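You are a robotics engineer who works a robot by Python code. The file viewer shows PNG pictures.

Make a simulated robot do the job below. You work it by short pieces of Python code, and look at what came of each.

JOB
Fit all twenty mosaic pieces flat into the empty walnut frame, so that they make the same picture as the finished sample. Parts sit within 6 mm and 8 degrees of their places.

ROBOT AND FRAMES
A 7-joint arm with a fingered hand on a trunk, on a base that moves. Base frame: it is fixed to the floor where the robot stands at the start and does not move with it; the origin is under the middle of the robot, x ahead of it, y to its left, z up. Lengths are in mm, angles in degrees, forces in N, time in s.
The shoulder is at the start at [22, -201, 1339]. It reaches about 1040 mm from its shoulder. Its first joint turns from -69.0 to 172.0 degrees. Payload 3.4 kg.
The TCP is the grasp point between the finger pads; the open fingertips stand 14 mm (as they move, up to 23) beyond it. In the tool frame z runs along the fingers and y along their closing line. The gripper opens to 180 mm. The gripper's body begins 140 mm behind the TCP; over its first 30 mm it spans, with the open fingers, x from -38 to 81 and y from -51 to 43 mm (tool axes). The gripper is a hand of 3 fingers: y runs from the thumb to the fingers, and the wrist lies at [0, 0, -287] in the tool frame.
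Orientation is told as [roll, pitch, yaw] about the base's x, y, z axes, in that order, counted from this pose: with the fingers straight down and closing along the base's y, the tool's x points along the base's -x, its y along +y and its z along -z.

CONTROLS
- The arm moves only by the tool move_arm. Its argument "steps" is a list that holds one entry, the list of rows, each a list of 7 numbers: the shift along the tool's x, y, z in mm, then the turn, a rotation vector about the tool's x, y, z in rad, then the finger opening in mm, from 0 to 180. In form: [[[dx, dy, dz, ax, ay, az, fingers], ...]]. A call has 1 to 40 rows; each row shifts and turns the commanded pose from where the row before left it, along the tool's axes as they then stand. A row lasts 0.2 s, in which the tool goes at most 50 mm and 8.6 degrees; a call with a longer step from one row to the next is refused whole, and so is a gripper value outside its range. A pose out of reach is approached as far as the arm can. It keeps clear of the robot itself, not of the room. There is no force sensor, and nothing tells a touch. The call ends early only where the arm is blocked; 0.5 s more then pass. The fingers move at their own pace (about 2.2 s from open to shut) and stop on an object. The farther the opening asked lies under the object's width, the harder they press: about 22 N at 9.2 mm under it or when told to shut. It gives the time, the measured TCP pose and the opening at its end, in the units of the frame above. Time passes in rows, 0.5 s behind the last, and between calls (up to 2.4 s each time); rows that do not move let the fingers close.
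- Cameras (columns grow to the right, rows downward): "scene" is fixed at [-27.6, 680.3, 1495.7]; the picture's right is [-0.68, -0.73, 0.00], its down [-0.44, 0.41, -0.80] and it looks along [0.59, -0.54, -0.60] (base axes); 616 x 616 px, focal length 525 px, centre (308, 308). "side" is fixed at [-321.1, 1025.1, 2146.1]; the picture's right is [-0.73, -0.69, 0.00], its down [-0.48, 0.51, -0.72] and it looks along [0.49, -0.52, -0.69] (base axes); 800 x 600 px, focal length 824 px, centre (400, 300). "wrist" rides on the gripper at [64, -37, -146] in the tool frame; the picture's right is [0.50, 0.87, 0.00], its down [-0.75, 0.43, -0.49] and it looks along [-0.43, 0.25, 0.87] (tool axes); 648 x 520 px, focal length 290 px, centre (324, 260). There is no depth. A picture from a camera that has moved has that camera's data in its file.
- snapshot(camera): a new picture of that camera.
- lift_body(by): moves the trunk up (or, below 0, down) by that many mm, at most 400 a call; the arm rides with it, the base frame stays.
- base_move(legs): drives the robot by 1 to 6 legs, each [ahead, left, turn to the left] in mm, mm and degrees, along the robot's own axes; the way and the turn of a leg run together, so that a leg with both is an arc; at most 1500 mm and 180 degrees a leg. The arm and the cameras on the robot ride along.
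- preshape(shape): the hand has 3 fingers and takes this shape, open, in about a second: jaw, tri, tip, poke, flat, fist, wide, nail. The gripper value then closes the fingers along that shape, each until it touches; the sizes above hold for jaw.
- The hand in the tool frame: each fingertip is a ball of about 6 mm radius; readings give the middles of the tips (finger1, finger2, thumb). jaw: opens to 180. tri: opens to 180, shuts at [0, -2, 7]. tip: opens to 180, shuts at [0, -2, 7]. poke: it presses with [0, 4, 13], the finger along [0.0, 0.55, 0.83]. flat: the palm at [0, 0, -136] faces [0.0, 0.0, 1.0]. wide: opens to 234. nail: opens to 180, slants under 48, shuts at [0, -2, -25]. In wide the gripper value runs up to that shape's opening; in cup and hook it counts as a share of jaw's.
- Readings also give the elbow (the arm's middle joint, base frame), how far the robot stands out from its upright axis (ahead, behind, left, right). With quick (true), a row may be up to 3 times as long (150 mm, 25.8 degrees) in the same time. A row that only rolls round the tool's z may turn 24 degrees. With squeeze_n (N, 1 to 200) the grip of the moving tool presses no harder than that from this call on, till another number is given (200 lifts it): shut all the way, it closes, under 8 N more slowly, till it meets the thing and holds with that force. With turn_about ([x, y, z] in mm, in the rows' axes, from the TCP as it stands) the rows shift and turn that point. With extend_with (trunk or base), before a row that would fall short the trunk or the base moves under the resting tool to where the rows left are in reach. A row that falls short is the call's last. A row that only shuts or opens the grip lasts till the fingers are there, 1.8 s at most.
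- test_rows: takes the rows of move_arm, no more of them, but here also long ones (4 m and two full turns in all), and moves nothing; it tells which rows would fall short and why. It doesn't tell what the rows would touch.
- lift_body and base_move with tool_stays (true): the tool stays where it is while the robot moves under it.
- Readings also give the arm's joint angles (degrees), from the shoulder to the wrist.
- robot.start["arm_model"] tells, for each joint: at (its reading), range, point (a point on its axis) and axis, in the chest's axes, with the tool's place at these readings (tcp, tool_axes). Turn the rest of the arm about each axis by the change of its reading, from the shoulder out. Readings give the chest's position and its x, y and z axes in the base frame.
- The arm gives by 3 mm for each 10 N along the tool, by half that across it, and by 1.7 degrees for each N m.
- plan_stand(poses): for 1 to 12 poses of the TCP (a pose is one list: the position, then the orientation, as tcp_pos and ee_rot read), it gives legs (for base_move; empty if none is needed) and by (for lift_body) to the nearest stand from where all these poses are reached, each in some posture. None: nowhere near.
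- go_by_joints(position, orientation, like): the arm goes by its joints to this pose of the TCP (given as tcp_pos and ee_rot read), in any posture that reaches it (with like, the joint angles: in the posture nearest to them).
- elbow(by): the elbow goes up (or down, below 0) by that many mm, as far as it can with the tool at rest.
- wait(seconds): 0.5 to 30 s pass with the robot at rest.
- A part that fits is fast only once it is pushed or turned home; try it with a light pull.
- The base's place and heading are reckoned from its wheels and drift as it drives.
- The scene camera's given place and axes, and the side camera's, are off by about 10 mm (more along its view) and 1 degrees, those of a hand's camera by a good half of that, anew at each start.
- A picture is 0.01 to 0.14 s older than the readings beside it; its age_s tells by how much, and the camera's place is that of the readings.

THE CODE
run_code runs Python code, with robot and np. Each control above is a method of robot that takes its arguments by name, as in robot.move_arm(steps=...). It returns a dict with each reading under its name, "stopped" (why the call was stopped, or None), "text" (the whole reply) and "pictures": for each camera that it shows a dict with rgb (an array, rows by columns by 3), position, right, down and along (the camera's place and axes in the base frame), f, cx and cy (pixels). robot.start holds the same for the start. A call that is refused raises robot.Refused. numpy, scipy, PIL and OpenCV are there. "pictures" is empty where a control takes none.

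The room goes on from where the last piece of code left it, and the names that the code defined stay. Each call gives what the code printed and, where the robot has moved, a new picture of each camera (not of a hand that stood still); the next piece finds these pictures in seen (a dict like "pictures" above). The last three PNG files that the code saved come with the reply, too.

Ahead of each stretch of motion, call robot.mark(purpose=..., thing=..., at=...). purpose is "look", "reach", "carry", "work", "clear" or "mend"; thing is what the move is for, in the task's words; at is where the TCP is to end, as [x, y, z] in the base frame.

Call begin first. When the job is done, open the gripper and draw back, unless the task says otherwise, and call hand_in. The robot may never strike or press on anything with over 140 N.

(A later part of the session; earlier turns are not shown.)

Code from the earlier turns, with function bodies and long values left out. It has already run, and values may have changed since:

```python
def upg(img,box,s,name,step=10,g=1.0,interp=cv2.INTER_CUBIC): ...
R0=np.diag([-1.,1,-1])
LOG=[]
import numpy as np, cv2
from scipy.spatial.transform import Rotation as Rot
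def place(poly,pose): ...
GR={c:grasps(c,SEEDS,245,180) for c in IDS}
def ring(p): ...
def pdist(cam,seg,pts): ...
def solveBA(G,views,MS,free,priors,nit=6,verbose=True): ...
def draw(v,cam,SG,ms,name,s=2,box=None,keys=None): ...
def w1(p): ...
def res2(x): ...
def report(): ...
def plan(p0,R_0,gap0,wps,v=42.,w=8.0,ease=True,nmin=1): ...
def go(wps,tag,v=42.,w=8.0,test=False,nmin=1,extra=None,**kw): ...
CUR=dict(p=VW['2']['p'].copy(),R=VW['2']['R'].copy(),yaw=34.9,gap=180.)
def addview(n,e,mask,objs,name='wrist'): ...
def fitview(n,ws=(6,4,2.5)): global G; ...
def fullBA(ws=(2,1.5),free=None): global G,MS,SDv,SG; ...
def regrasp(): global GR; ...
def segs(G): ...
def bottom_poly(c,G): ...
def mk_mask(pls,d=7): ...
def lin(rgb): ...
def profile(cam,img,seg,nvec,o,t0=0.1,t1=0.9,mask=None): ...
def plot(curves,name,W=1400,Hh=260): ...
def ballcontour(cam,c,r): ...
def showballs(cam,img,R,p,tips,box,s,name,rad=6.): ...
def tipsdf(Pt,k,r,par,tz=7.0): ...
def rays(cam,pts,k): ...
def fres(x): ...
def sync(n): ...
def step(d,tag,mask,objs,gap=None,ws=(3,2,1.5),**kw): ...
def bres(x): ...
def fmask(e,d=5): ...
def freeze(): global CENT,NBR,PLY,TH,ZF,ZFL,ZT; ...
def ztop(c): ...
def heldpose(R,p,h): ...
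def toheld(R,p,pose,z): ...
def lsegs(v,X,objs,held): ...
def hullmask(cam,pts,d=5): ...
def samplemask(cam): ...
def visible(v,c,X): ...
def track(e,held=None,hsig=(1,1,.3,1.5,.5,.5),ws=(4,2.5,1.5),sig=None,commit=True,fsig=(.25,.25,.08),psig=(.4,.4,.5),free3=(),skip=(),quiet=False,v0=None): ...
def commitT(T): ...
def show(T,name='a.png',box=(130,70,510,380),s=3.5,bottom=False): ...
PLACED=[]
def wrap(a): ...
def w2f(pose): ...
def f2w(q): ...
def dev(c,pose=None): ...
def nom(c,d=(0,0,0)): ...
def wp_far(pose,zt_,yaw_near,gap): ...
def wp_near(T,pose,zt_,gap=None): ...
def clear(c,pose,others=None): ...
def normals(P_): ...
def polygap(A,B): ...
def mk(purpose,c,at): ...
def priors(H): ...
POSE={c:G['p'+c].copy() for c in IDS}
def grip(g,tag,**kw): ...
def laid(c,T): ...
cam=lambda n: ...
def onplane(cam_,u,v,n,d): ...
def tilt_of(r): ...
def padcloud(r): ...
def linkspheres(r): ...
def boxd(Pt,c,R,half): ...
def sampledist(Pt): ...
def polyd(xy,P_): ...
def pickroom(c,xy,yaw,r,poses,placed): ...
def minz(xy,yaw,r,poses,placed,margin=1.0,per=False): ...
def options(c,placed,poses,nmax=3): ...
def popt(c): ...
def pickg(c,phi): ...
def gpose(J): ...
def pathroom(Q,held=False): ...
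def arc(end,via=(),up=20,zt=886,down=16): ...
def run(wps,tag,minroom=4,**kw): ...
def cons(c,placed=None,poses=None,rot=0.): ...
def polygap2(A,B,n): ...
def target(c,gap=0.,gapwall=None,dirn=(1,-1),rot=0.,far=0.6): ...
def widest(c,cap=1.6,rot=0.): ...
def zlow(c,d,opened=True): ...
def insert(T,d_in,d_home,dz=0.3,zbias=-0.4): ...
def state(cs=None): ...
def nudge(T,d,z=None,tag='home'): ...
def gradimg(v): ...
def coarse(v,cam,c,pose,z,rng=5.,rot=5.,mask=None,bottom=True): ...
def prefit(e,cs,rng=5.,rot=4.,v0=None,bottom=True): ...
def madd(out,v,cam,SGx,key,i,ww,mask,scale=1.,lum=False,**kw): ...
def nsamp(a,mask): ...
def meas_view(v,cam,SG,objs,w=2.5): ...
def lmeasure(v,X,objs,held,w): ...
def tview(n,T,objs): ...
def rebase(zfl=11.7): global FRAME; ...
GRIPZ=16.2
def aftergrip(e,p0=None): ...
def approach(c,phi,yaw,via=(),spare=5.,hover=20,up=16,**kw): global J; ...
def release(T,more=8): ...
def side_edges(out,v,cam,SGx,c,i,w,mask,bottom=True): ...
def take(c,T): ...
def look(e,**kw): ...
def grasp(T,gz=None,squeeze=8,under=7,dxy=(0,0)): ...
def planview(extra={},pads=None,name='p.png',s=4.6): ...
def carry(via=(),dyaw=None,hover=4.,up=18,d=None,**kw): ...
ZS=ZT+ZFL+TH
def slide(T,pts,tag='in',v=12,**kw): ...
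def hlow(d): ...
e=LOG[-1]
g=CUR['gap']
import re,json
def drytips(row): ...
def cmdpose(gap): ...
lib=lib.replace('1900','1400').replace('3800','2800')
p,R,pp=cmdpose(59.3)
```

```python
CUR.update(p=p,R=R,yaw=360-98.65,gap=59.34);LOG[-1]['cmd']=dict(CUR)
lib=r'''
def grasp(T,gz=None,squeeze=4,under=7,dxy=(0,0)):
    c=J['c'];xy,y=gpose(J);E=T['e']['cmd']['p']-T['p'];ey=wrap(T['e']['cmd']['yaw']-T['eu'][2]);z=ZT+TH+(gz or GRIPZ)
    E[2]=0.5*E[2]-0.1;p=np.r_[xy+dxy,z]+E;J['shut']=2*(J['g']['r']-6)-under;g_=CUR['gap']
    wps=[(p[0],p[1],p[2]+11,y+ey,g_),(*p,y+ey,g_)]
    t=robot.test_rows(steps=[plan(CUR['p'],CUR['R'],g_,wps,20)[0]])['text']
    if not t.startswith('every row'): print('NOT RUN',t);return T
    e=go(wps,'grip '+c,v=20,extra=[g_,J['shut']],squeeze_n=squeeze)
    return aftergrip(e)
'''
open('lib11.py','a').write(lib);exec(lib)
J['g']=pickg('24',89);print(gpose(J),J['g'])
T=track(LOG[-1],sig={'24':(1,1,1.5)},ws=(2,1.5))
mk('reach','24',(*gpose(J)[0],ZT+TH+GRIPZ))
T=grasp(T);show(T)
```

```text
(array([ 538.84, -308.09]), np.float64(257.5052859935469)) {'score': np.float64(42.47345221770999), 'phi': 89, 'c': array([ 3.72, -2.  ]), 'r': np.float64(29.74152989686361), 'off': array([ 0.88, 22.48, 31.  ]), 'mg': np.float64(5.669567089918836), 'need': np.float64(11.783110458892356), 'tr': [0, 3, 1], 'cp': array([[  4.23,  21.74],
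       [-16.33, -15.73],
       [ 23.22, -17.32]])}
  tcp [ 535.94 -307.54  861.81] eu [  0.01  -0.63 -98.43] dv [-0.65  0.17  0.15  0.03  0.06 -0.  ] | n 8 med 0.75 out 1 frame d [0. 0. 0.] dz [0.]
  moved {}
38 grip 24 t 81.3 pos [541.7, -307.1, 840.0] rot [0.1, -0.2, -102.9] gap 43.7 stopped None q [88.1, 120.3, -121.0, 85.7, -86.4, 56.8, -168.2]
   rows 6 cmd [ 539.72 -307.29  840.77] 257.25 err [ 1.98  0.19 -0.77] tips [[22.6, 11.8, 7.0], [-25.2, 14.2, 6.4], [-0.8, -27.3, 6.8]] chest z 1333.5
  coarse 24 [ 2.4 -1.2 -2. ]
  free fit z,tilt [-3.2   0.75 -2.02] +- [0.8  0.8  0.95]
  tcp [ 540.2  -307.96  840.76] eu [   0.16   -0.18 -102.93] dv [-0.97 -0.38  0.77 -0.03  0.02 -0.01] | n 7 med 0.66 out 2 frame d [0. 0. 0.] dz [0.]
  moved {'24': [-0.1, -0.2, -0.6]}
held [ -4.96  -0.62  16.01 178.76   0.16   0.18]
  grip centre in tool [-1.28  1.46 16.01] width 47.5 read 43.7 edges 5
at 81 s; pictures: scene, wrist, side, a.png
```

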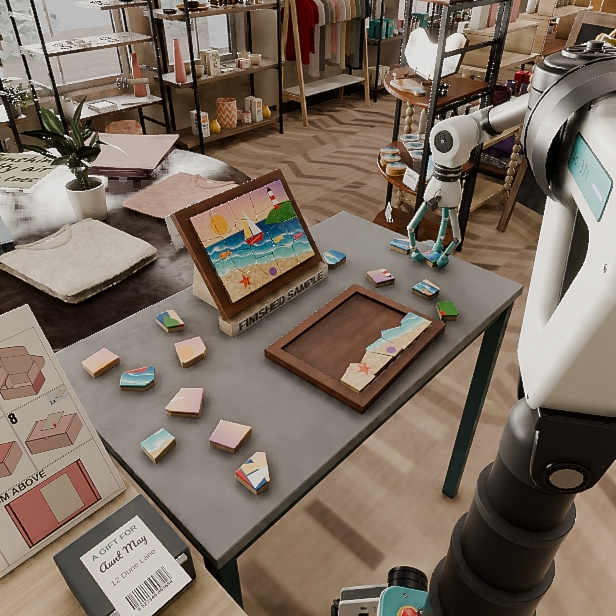

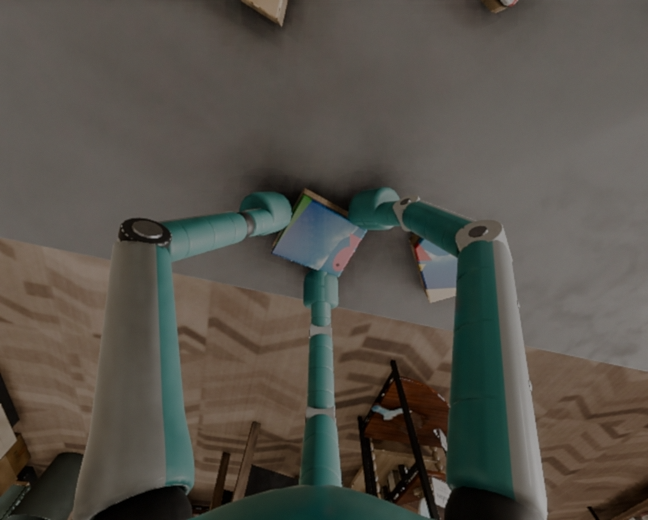

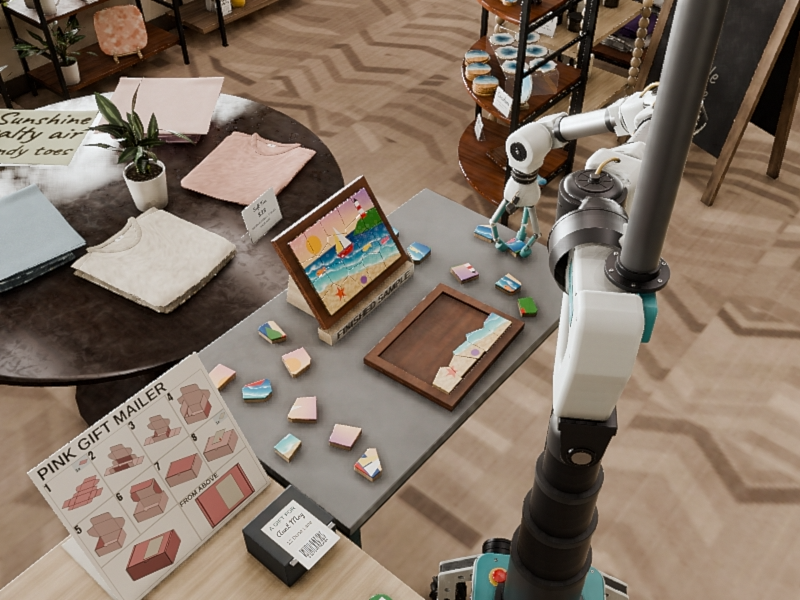

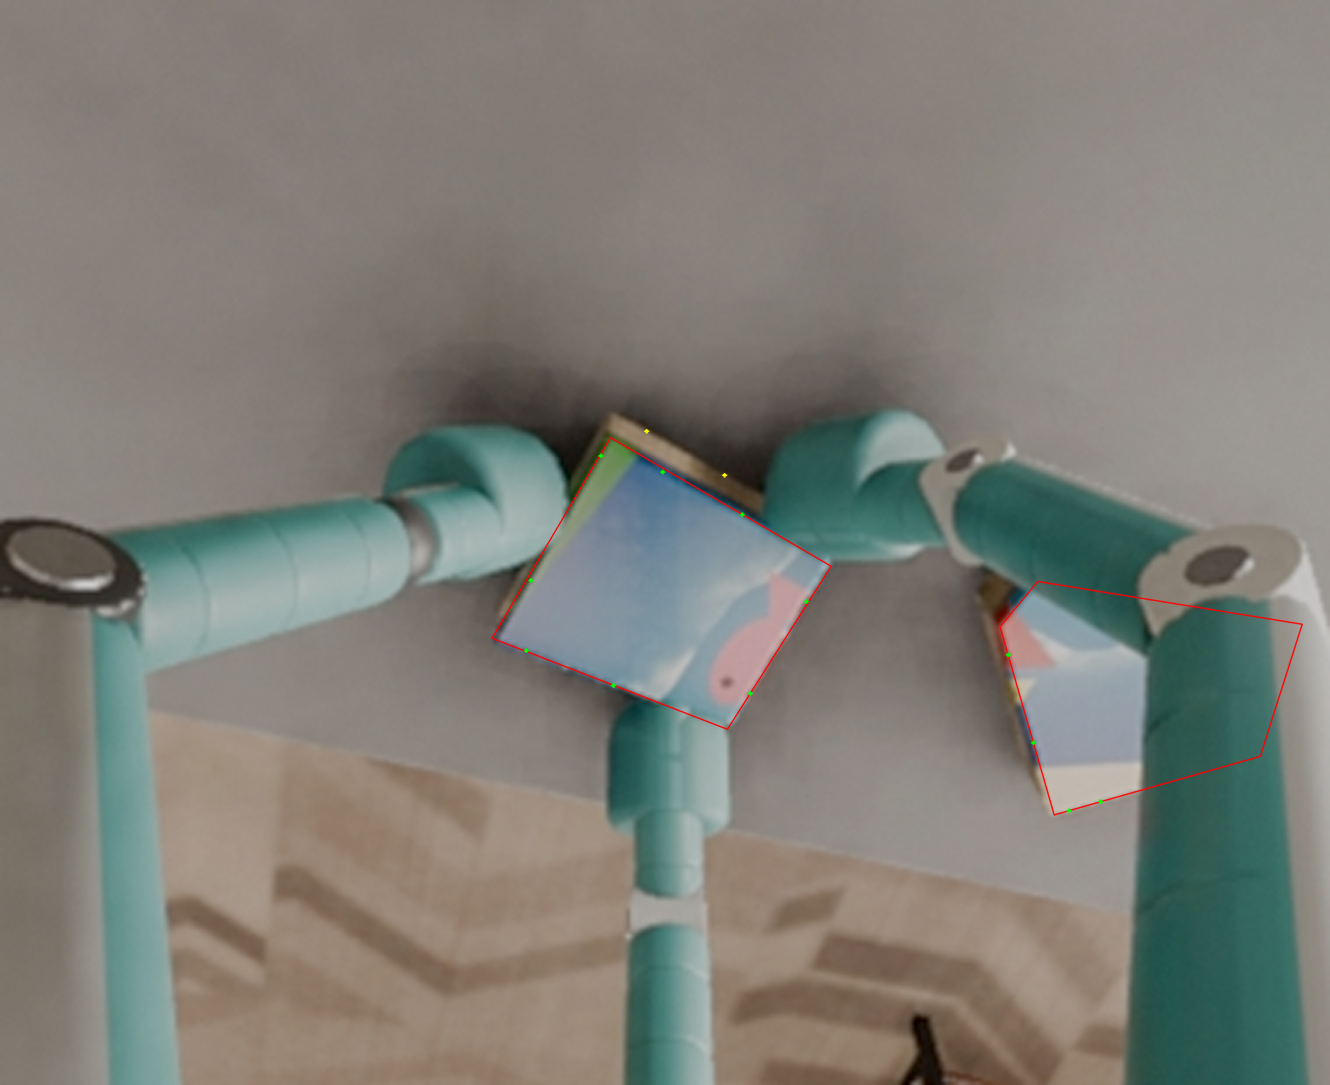

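```python
show(T,name='a.png',box=(255,170,385,295),s=8,bottom=True); upg(LOG[-1]['pics']['wrist']['rgb'],(255,170,385,295),8,'b.png')
print([(m[0],m[1],np.round(r,1).tolist()) for m,r in zip(T['ms'],T['r'])])
```

```text
[('t11', 0, [-0.1, 0.2]), ('t11', 1, [-0.1, -0.3]), ('t24', 0, [-3.3, -0.9]), ('t24', 1, [-4.4, -0.3]), ('b24', 1, [0.8, 1.7]), ('t24', 2, [-3.5, 0.1]), ('t24', 3, [0.5, -1.5])]
at 81 s; pictures: a.png, b.png
```

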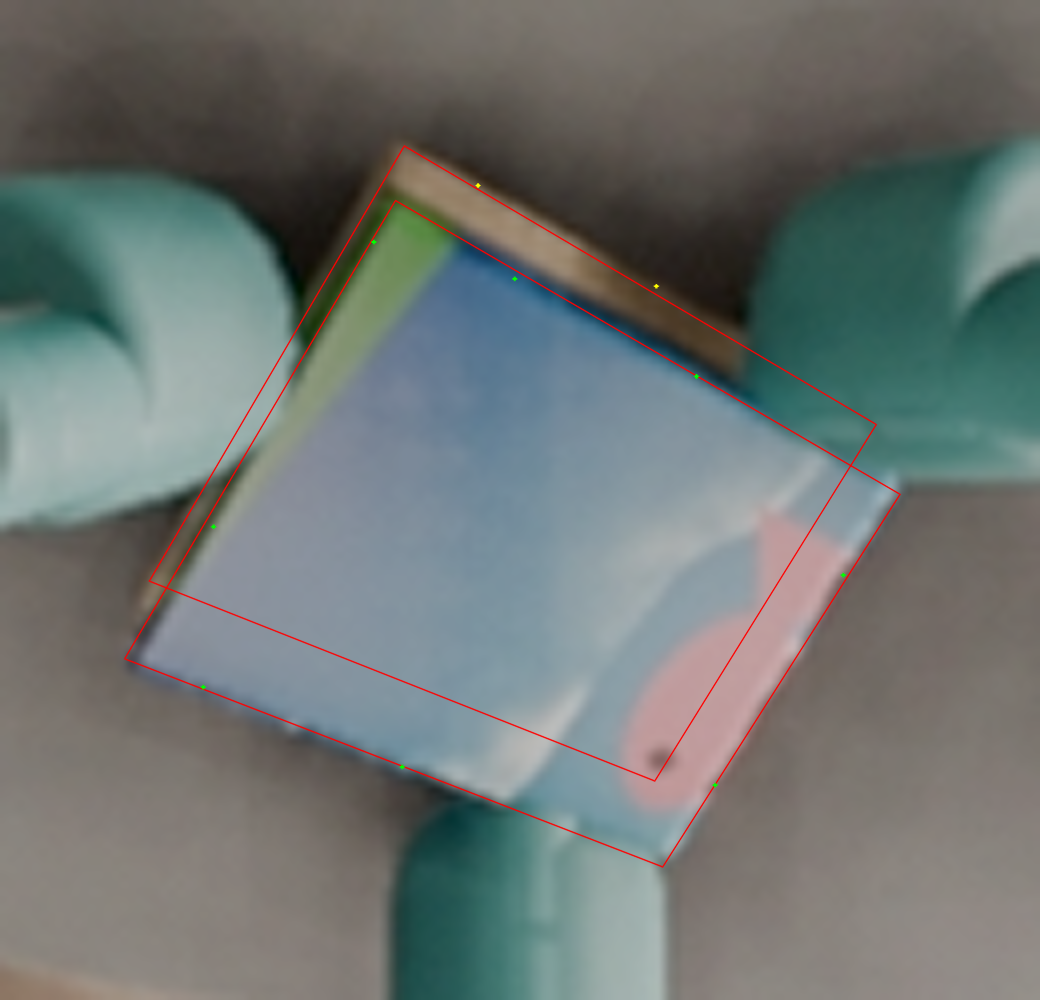

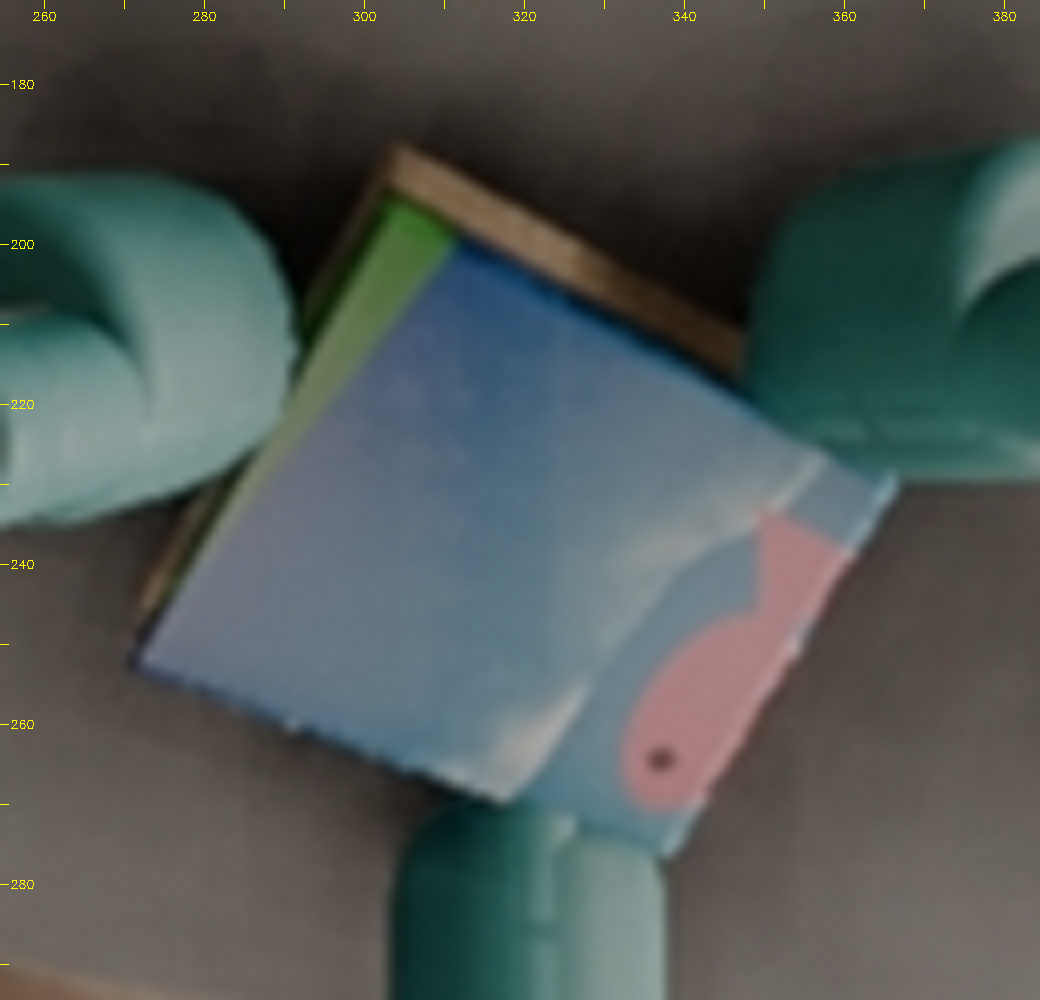

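```python
src=open('lib4.py').read();a=src.index('def track(');b=src.index('def commitT');s=src[a:b]
old="return (pdist(cam,np.array([SGl[m[0]][m[1]] for m in ms]),pts)/sg_[:,None]).ravel()"
assert old in s
s=s.replace(old,"d=pdist(cam,np.array([SGl[m[0]][m[1]] for m in ms]),pts);return np.c_[(d[:,0]+d[:,1])/2/np.hypot(sg_*.71,bias),(d[:,0]-d[:,1])/2/(sg_*.8)].ravel()")
s=s.replace("        def rf(x):","        bias=np.array([0.15 if m[0][0]=='f' else 0.4 for m in ms])\n        def rf(x):")
open('lib12.py','w').write(s);exec(s)
e=LOG[-1];T=track(e,sig={'24':(1,1,2)},ws=(2,1.5),v0=T['X']['v']);take('24',T)
show(T,name='a.png',box=(255,170,385,295),s=8,bottom=True)
print([(m[0],m[1],np.round(r,1).tolist()) for m,r in zip(T['ms'],T['r'])])
```

```text
tcp [ 540.51 -308.05  840.41] eu [   0.17   -0.17 -102.93] dv [-0.67 -0.48  0.43 -0.02  0.01 -0.01] | n 7 med 0.45 out 0 frame d [0. 0. 0.] dz [0.]
  moved {'24': [0.4, 0.1, 1.0]}
held [ -4.72  -0.58  15.67 179.78   0.17   0.17]
[('t11', 0, [-0.0, -0.2]), ('t11', 1, [-0.3, 0.1]), ('t24', 0, [-1.9, -0.3]), ('t24', 1, [-1.5, -1.7]), ('b24', 1, [1.2, -0.1]), ('t24', 2, [-1.1, -0.1]), ('t24', 3, [-0.6, 2.6])]
at 81 s; pictures: a.png
```

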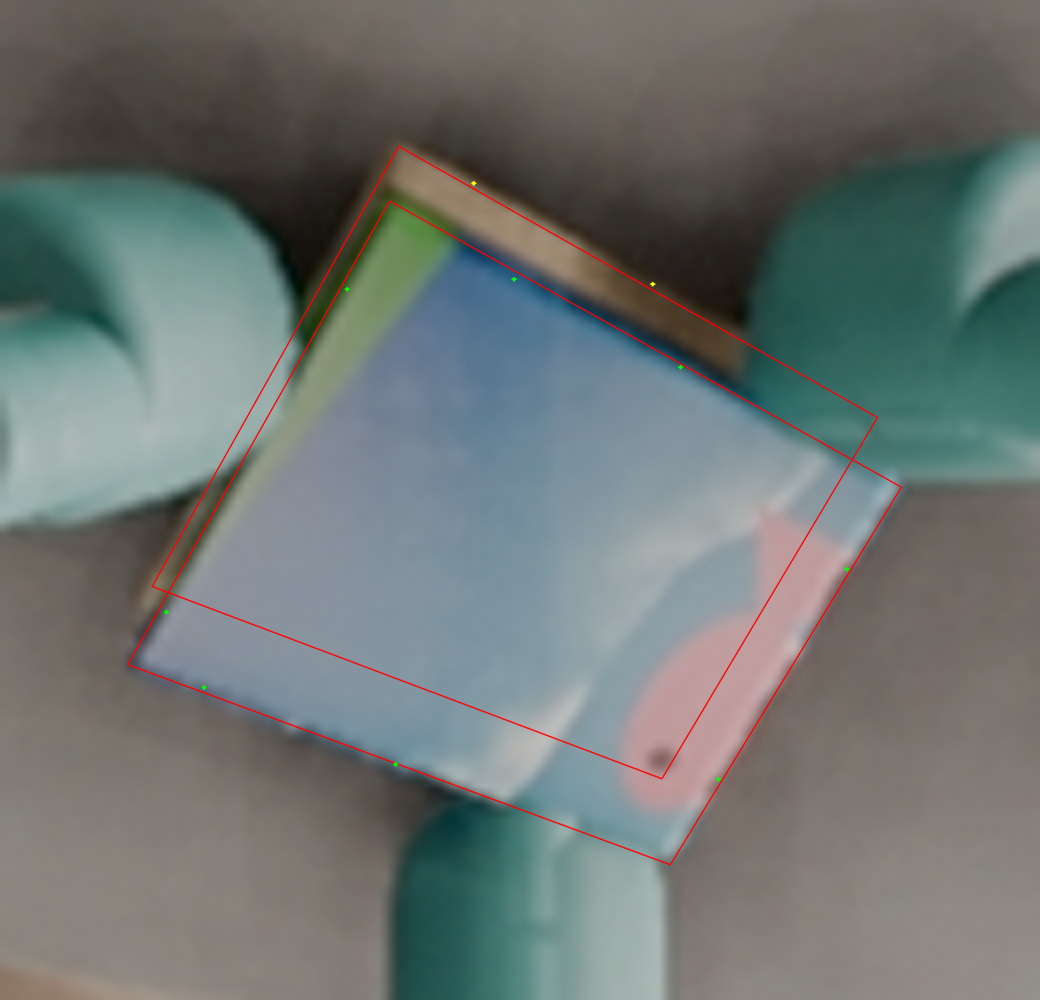

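```python
T=carry(d=(-1.6,1.6,0))
if T: show(T); print([(d,round(hlow(d),1)) for d in [(-1.6,1.6,0),(0.9,-1.4,0)]])
```

```text
entry (-1.6, 1.6, 0) {'R': 2.06, '34': 2.89} home [ 0.76 -1.42  0.  ]
39 hover 24 t 86.5 pos [455.4, -47.4, 871.0] rot [-0.2, 0.0, 96.3] gap 43.1 stopped None q [90.8, 113.1, -120.9, 126.4, -109.8, 66.0, 46.2]
   rows 23 cmd [455.57 -47.38 870.06] 96.46 err [-0.17 -0.02  0.94] tips [[22.7, 13.7, 6.1], [-23.8, 15.0, 7.4], [-0.8, -27.3, 6.8]] chest z 1332.3
  tcp [455.15 -46.86 870.65] eu [-0.19  0.04 96.37] dv [-0.    0.41  0.45  0.01 -0.02  0.07] | n 46 med 0.39 out 2 frame d [ 0.05 -0.13  0.06] dz [0.4]
  held [ -4.15  -0.28  15.62 179.56   0.13   0.38] +- [0.25 0.23 0.29 0.35 0.55 0.58] change [ 0.57  0.31 -0.05 -0.23 -0.04  0.21] edges 2 
   world [455.02 -42.71 -84.08] top 855.03 lean [-0.37  0.39]
  moved {}
  dev [-1.72  0.87 -0.38] gaps {'R': 2.04, '34': 2.23} bottom over floor 18.6
[((-1.6, 1.6, 0), np.float64(3.0)), ((0.9, -1.4, 0), np.float64(3.0))]
at 87 s; pictures: scene, wrist, side, a.png
```

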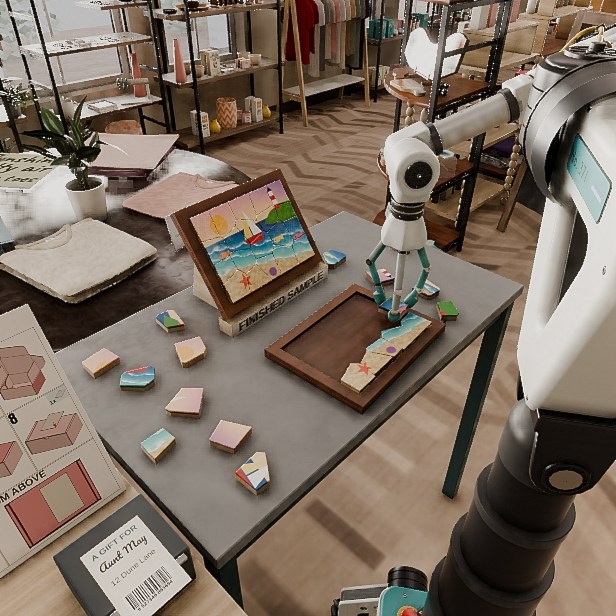

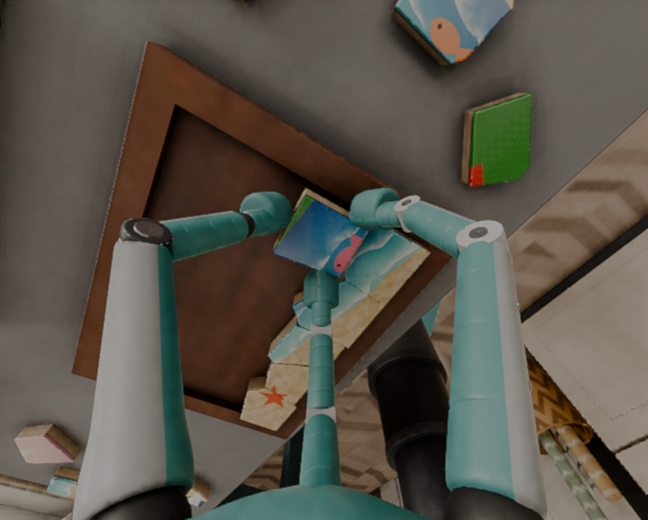

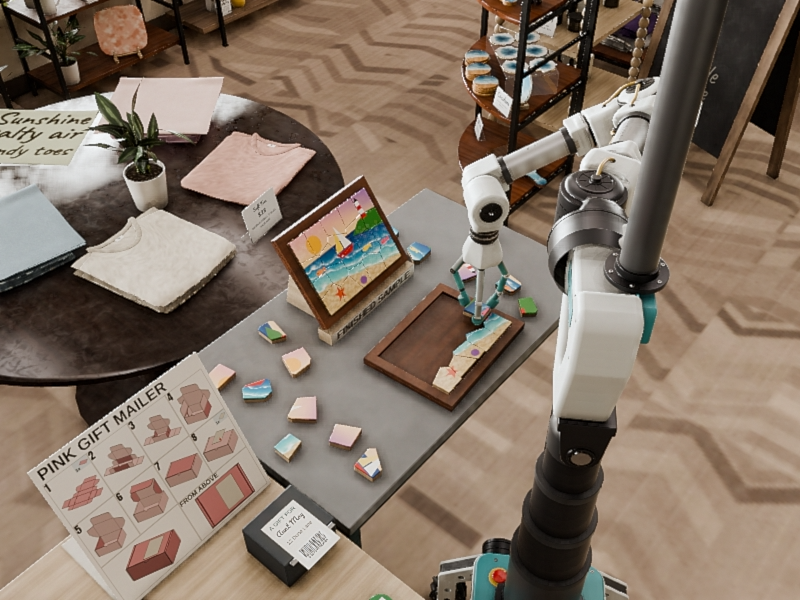

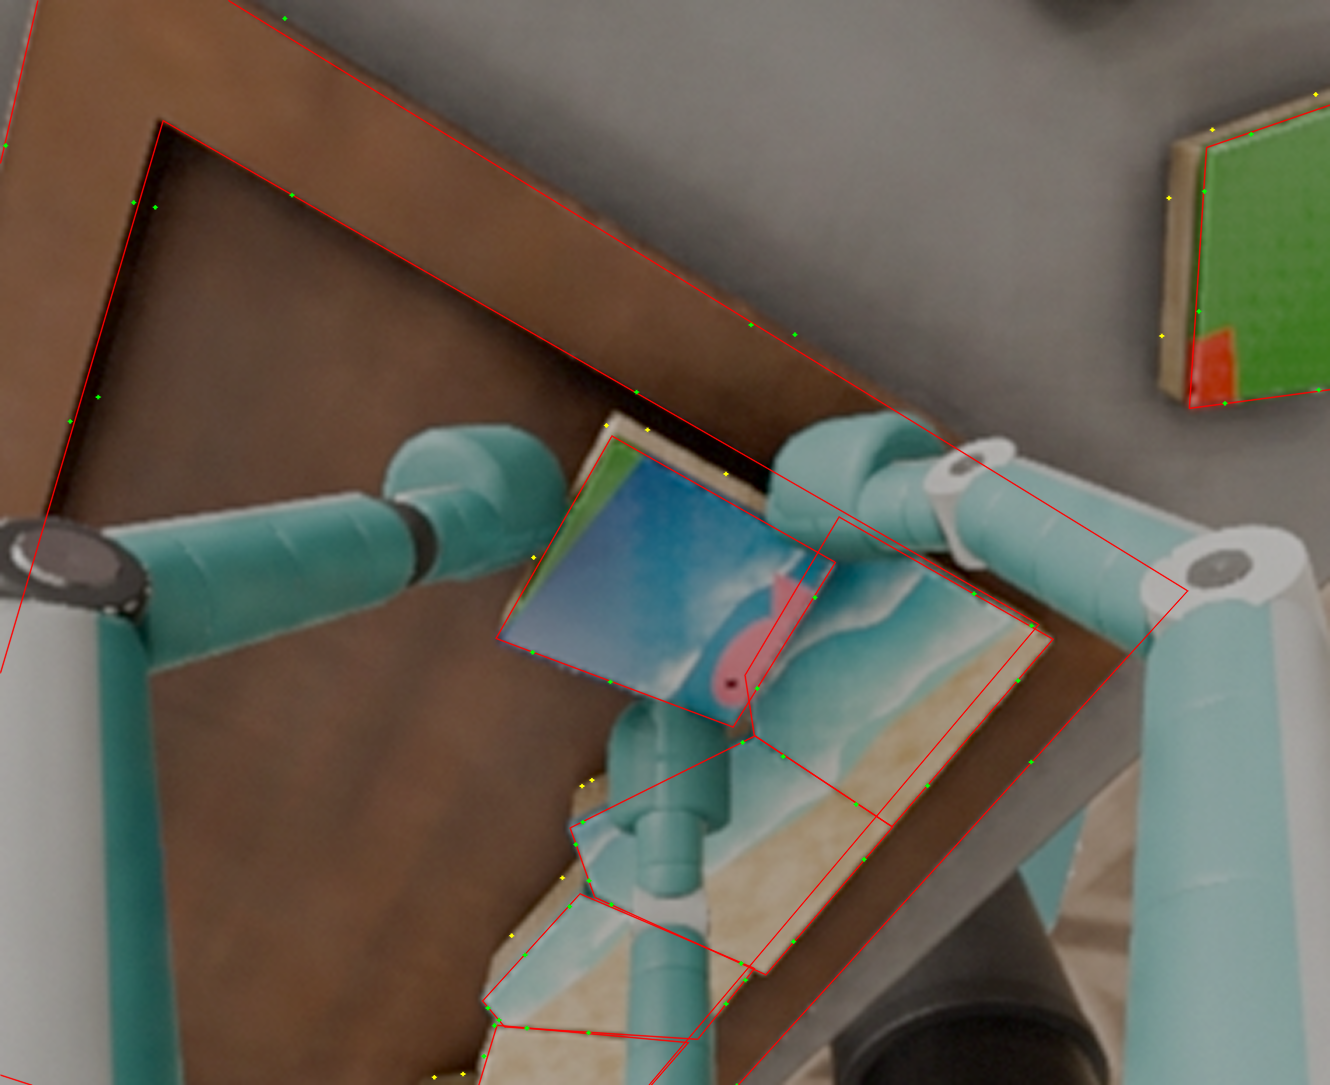

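```python
T=slide(T,[((-1.6,0.9,0),10),((-1.5,0.8,0),3.2),((0.9,-1.6,0),3.0)]); show(T); print(LOG[-1]['elbow'])
```

```text
40 in 24 t 87.9 pos [453.9, -48.6, 854.8] rot [0.0, 0.0, 96.9] gap 43.2 stopped None q [90.0, 111.8, -123.0, 125.0, -111.0, 63.1, 46.2]
   rows 5 tips [[23.0, 12.2, 7.8], [-24.5, 15.0, 7.0], [-0.8, -27.3, 6.8]]
  tcp [454.16 -49.06 855.08] eu [-0.13  0.01 96.93] dv [ 0.13 -0.28  0.33  0.   -0.06  0.04] | n 46 med 0.43 out 2 frame d [ 0.05 -0.08  0.02] dz [0.41]
  held [ -4.76   0.23  15.7  179.45  -0.09   0.48] +- [0.24 0.22 0.29 0.35 0.54 0.53] change [-0.59  0.49  0.03 -0.11 -0.24  0.2 ] edges 4 
   world [453.39 -44.36 -83.62] top 839.38 lean [-0.09  0.48]
  moved {'31': [0.1, 0.4, 0.3]}
  dev [-0.35 -1.01  0.06] gaps {'R': 0.78, '34': 0.41} bottom over floor 2.9
[295.0, -313.5, 1315.6]
at 88 s; pictures: scene, wrist, side, a.png
```

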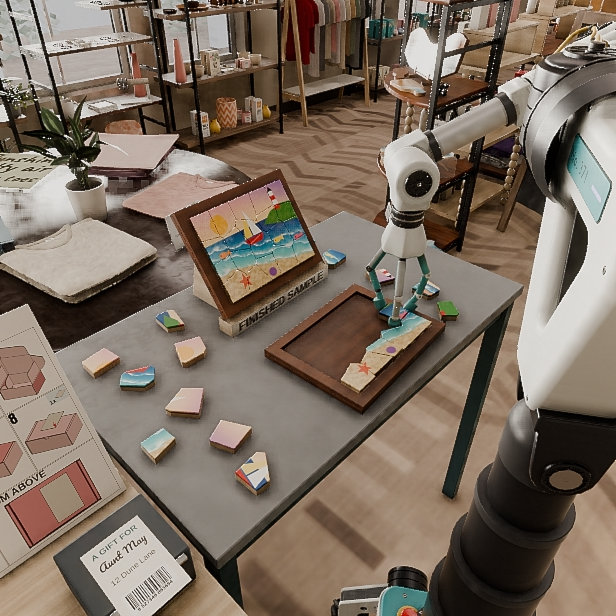

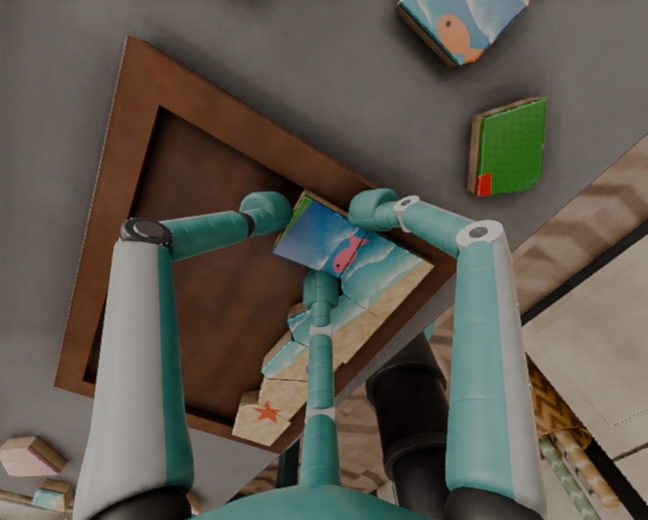

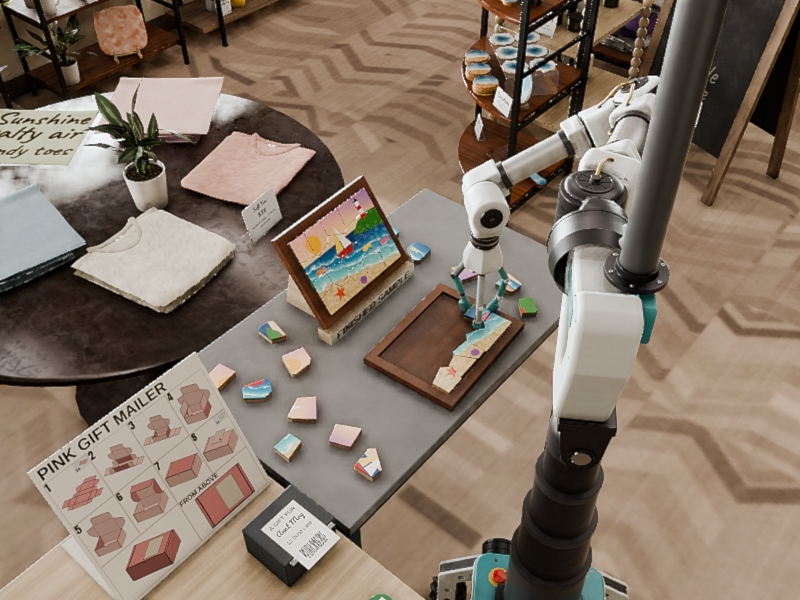

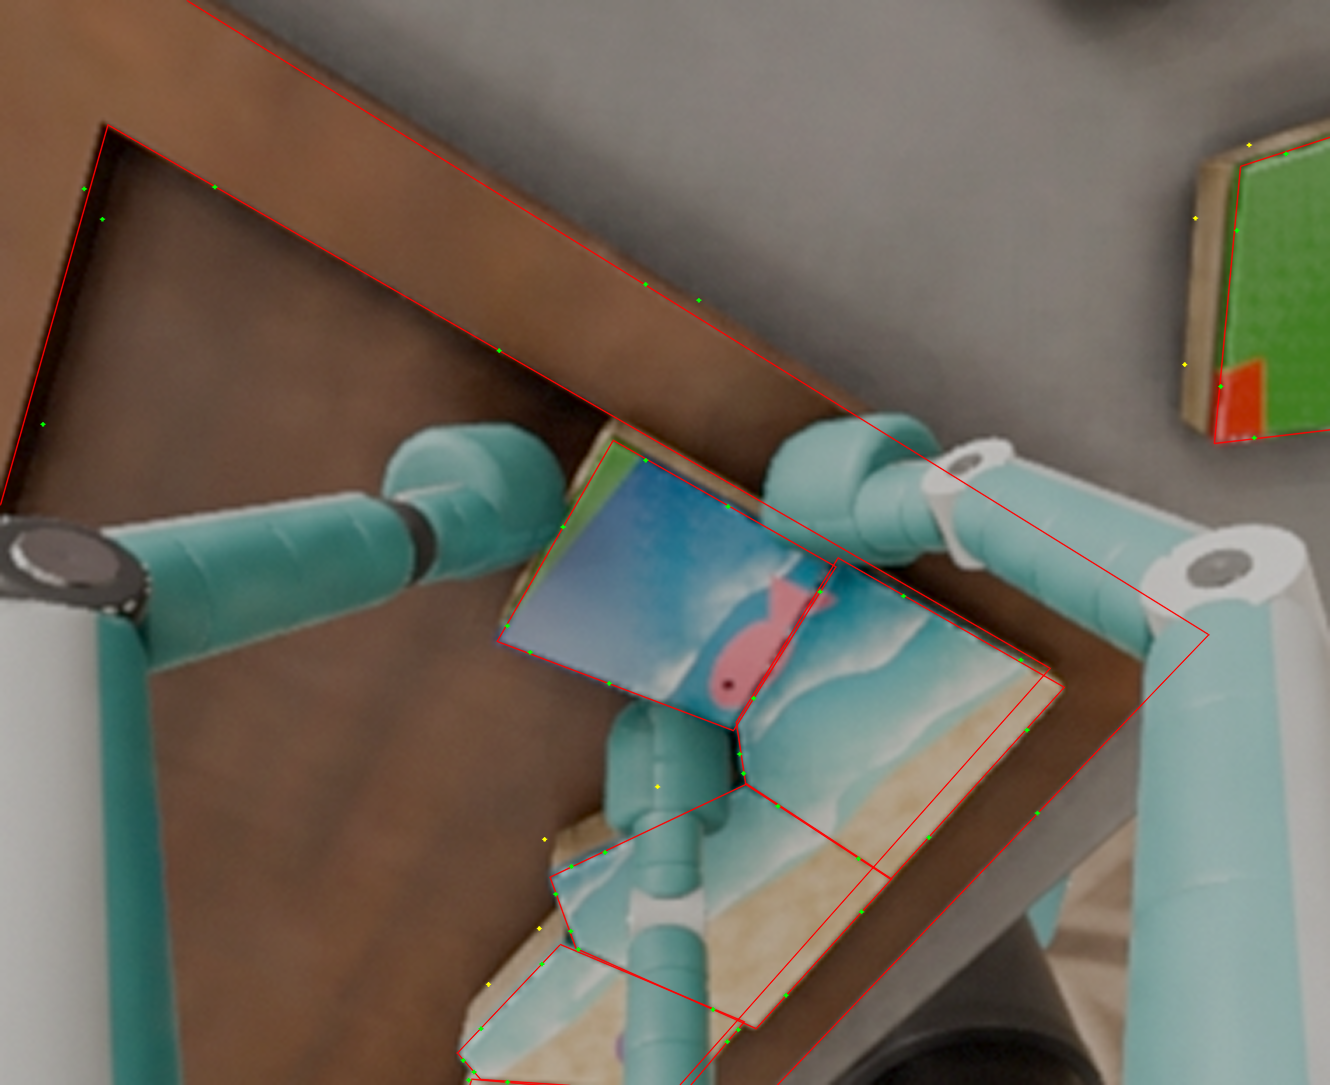

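```python
T=release(T); show(T)
lib=r'''
def opts(c,dsc=16):
    used=[]
    for g in GR[c]:
        if g['score']>GR[c][0]['score']+dsc or any(abs((g['phi']-p+60)%120-60)<4 for p in used): continue
        used.append(g['phi']);ctr=place(g['c'][None],POSE[c])[0];d=target(c,-.2,0.);d=np.zeros(3) if d is None else d;tg_=nom(c,d);ctr2=place(g['c'][None],tg_)[0]
        y=(g['phi']+POSE[c][2]-270)%120;dth=wrap(tg_[2]-POSE[c][2])
        zm=np.max([minz(ctr2,y+dth,rr,POSE,PLACED,per=True) for rr in (g['r']-2.8,g['r']+2)],0)-GRIPZ-ZS
        print('phi %3d r %.1f mg %.1f off %s sc %.0f drop %s'%(g['phi'],g['r'],g['mg'],np.round(g['off']),g['score'],np.round(zm[[2,0,1]],1)),end=' | ')
        for k in range(3):
            room=pickroom(c,ctr,y+120*k,g['r']+6,POSE,PLACED);print('%.0f->%.0f (thumb %.0f) room %.0f %s'%(y+120*k,y+120*k+dth,(y+120*k+dth-6.2)%360,*room),end='; ')
        print()
'''
open('lib12.py','a').write(lib);exec(lib)
opts('23')
```

```text
41 open 24 t 89.1 pos [453.7, -48.7, 854.6] rot [0.1, 0.0, 96.9] gap 49.9 stopped None q [90.0, 111.8, -123.1, 125.0, -110.9, 63.1, 46.2]
   tips [[24.7, 14.1, 5.6], [-26.8, 16.9, 6.3], [-0.7, -30.7, 6.9]]
  free fit [-2.12 -1.95  1.13] z,tilt [-2.42 -0.3   0.74] +- [1.99 1.55 1.94] dz [0.37]
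  tcp [454.07 -49.21 854.94] eu [-0.06  0.05 96.93] dv [ 0.26 -0.29  0.38 -0.02 -0.07  0.04] | n 46 med 0.42 out 1 frame d [ 0.02 -0.01  0.01] dz [0.34]
  moved {'24': [-0.7, 0.8, 1.0]}
   24 dev [-1.19 -1.64  1.07] {'R': 1.23, '34': -0.4}
phi 116 r 30.4 mg 14.0 off [10.  5. 11.] sc 12 drop [-4.8  9.1  9.1] | 24->122 (thumb 116) room 1 sample; 144->242 (thumb 236) room 1 sample; 264->362 (thumb 356) room 1 sample; 
phi   0 r 30.4 mg 15.7 off [ 7. 14.  1.] sc 17 drop [-4.8  9.1  9.1] | 28->126 (thumb 120) room -1 sample; 148->246 (thumb 240) room -1 sample; 268->366 (thumb 0) room -1 sample; 
phi 112 r 30.5 mg 12.4 off [ 6.  9. 15.] sc 18 drop [-4.8  9.1  9.1] | 20->118 (thumb 112) room 5 sample; 140->238 (thumb 232) room 5 sample; 260->358 (thumb 352) room 5 sample; 
phi   4 r 30.6 mg 13.6 off [ 3. 18.  3.] sc 22 drop [-4.8  9.1  9.1] | 32->130 (thumb 124) room -4 sample; 152->250 (thumb 244) room -4 sample; 272->370 (thumb 4) room -4 sample; 
phi 108 r 30.8 mg 10.8 off [ 2. 13. 19.] sc 23 drop [-4.8  9.1  9.1] | 16->114 (thumb 108) room 8 sample; 136->234 (thumb 228) room 8 sample; 256->354 (thumb 348) room 8 sample; 
phi   8 r 30.9 mg 11.2 off [ 1. 22.  7.] sc 28 drop [-4.8  9.1  9.1] | 36->134 (thumb 128) room -6 sample; 156->254 (thumb 248) room -6 sample; 276->374 (thumb 8) room -6 sample;
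at 89 s; pictures: scene, wrist, side, a.png
```

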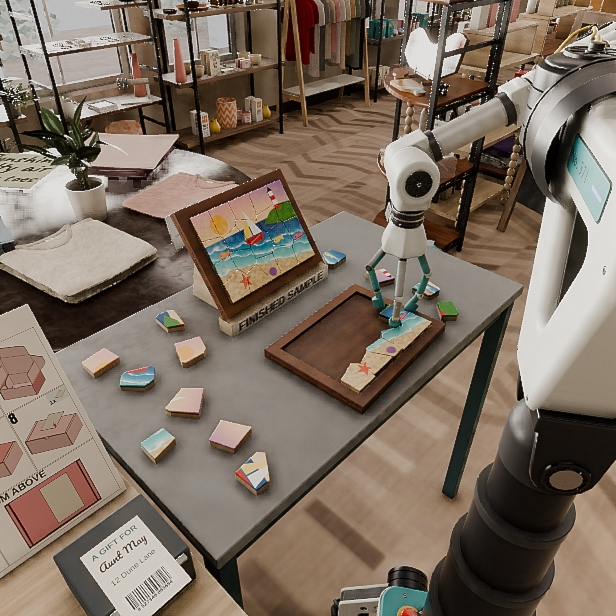

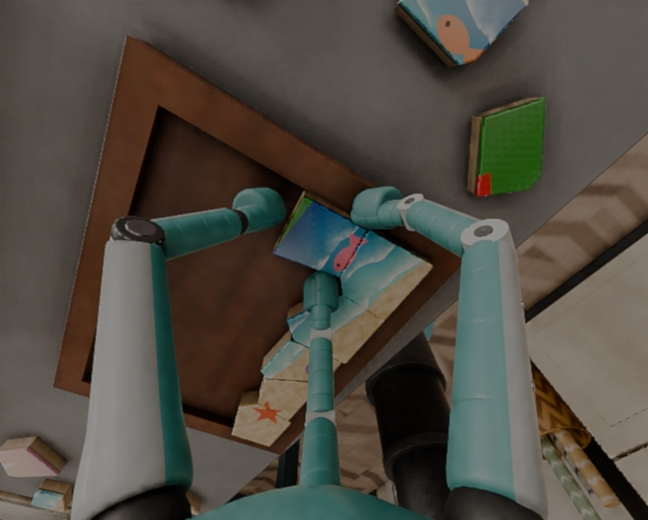

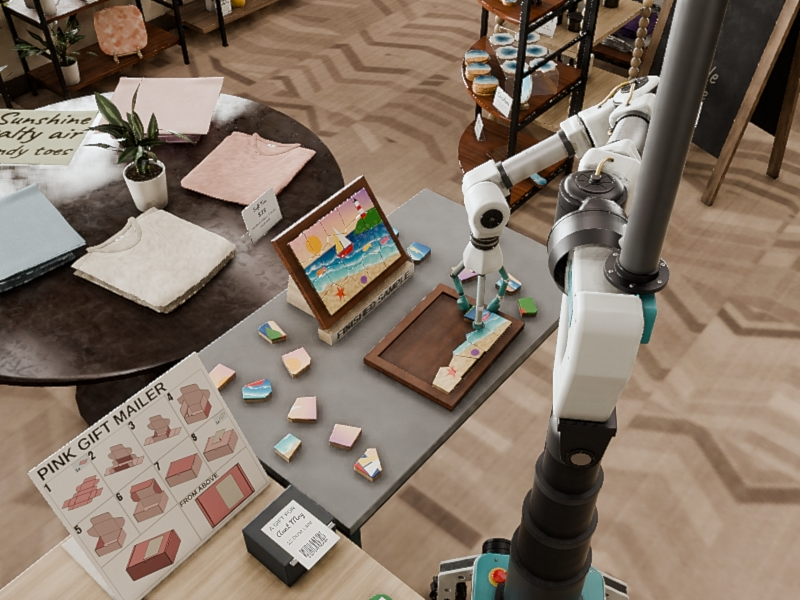

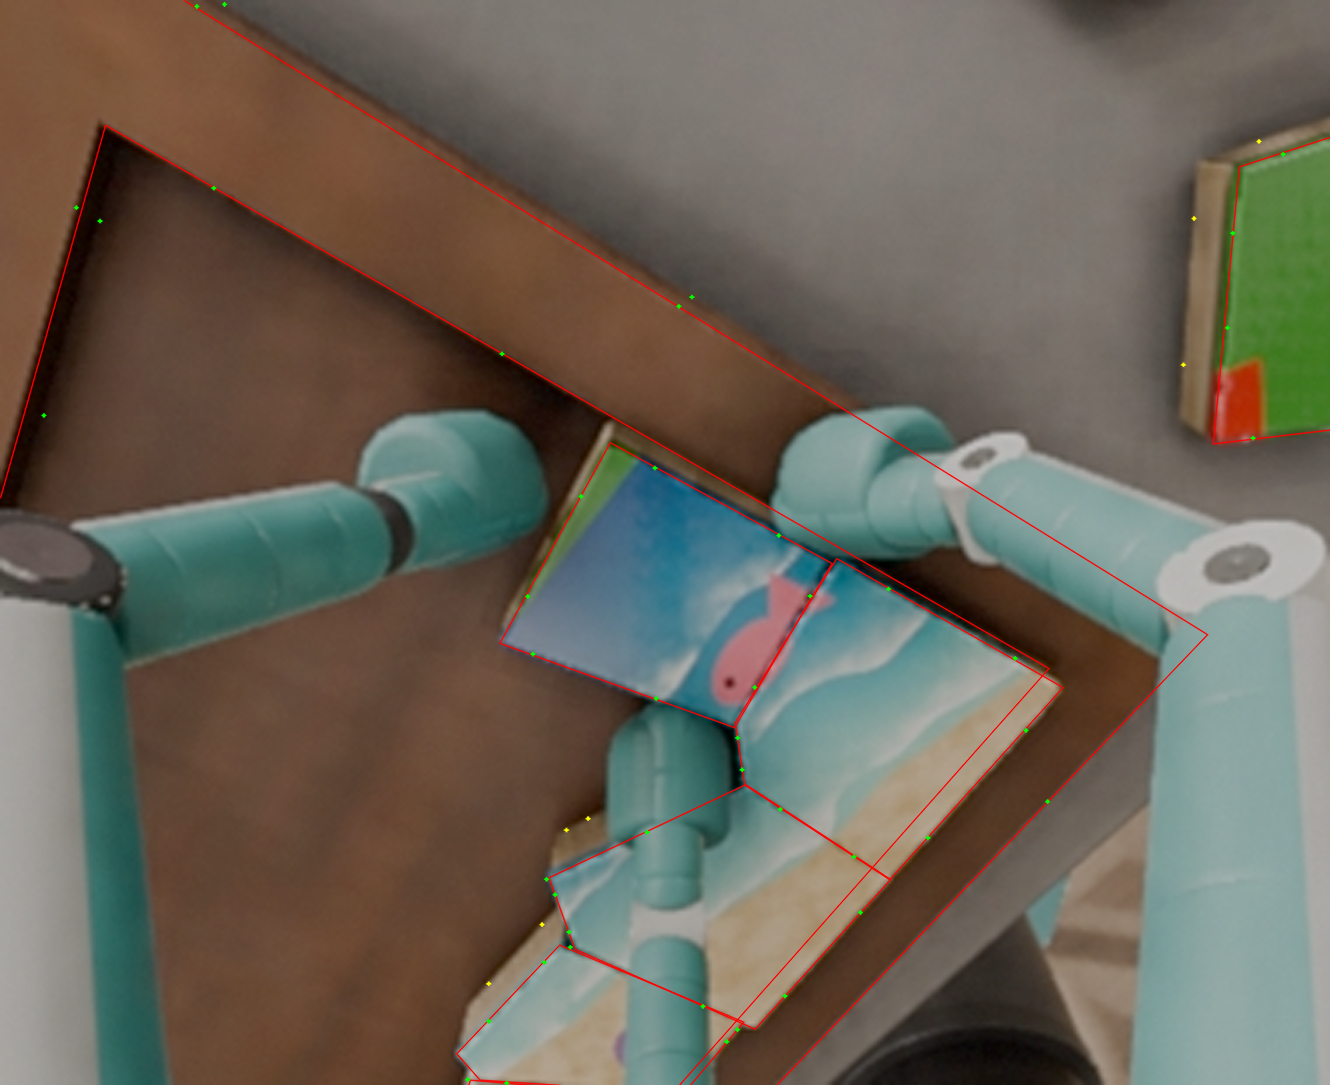

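```python
T=approach('23',108,136,spare=5.5,via=[(660,-140)])
if T: show(T)
```

```text
room (np.float64(8.14202958480691), 'sample') yaw 136.43056166425413 open 60.60708358656967
42 above 23 t 92.3 pos [706.1, -131.8, 861.4] rot [-0.2, 0.1, 136.1] gap 60.0 stopped None q [89.5, 91.8, -118.8, 76.2, -82.6, 61.0, -28.7]
   rows 10 cmd [ 706.69 -132.77  860.96] 136.43 err [-0.59  0.97  0.44] tips [[31.9, 17.2, 7.3], [-32.3, 18.6, 6.4], [-0.1, -36.3, 6.9]] chest z 1335.5
  coarse 23 [ 0.4  0.  -2. ]
  tcp [ 707.07 -133.01  861.54] eu [ -0.11   0.06 136.2 ] dv [ 0.66 -0.56 -0.09  0.06  0.02  0.08] | n 51 med 0.35 out 0 frame d [-0.06  0.01  0.02] dz [0.07]
  moved {'21': [0.7, -0.2, -0.2], '23': [0.3, -0.2, 2.2]}
at 92 s; pictures: scene, wrist, side, a.png
```

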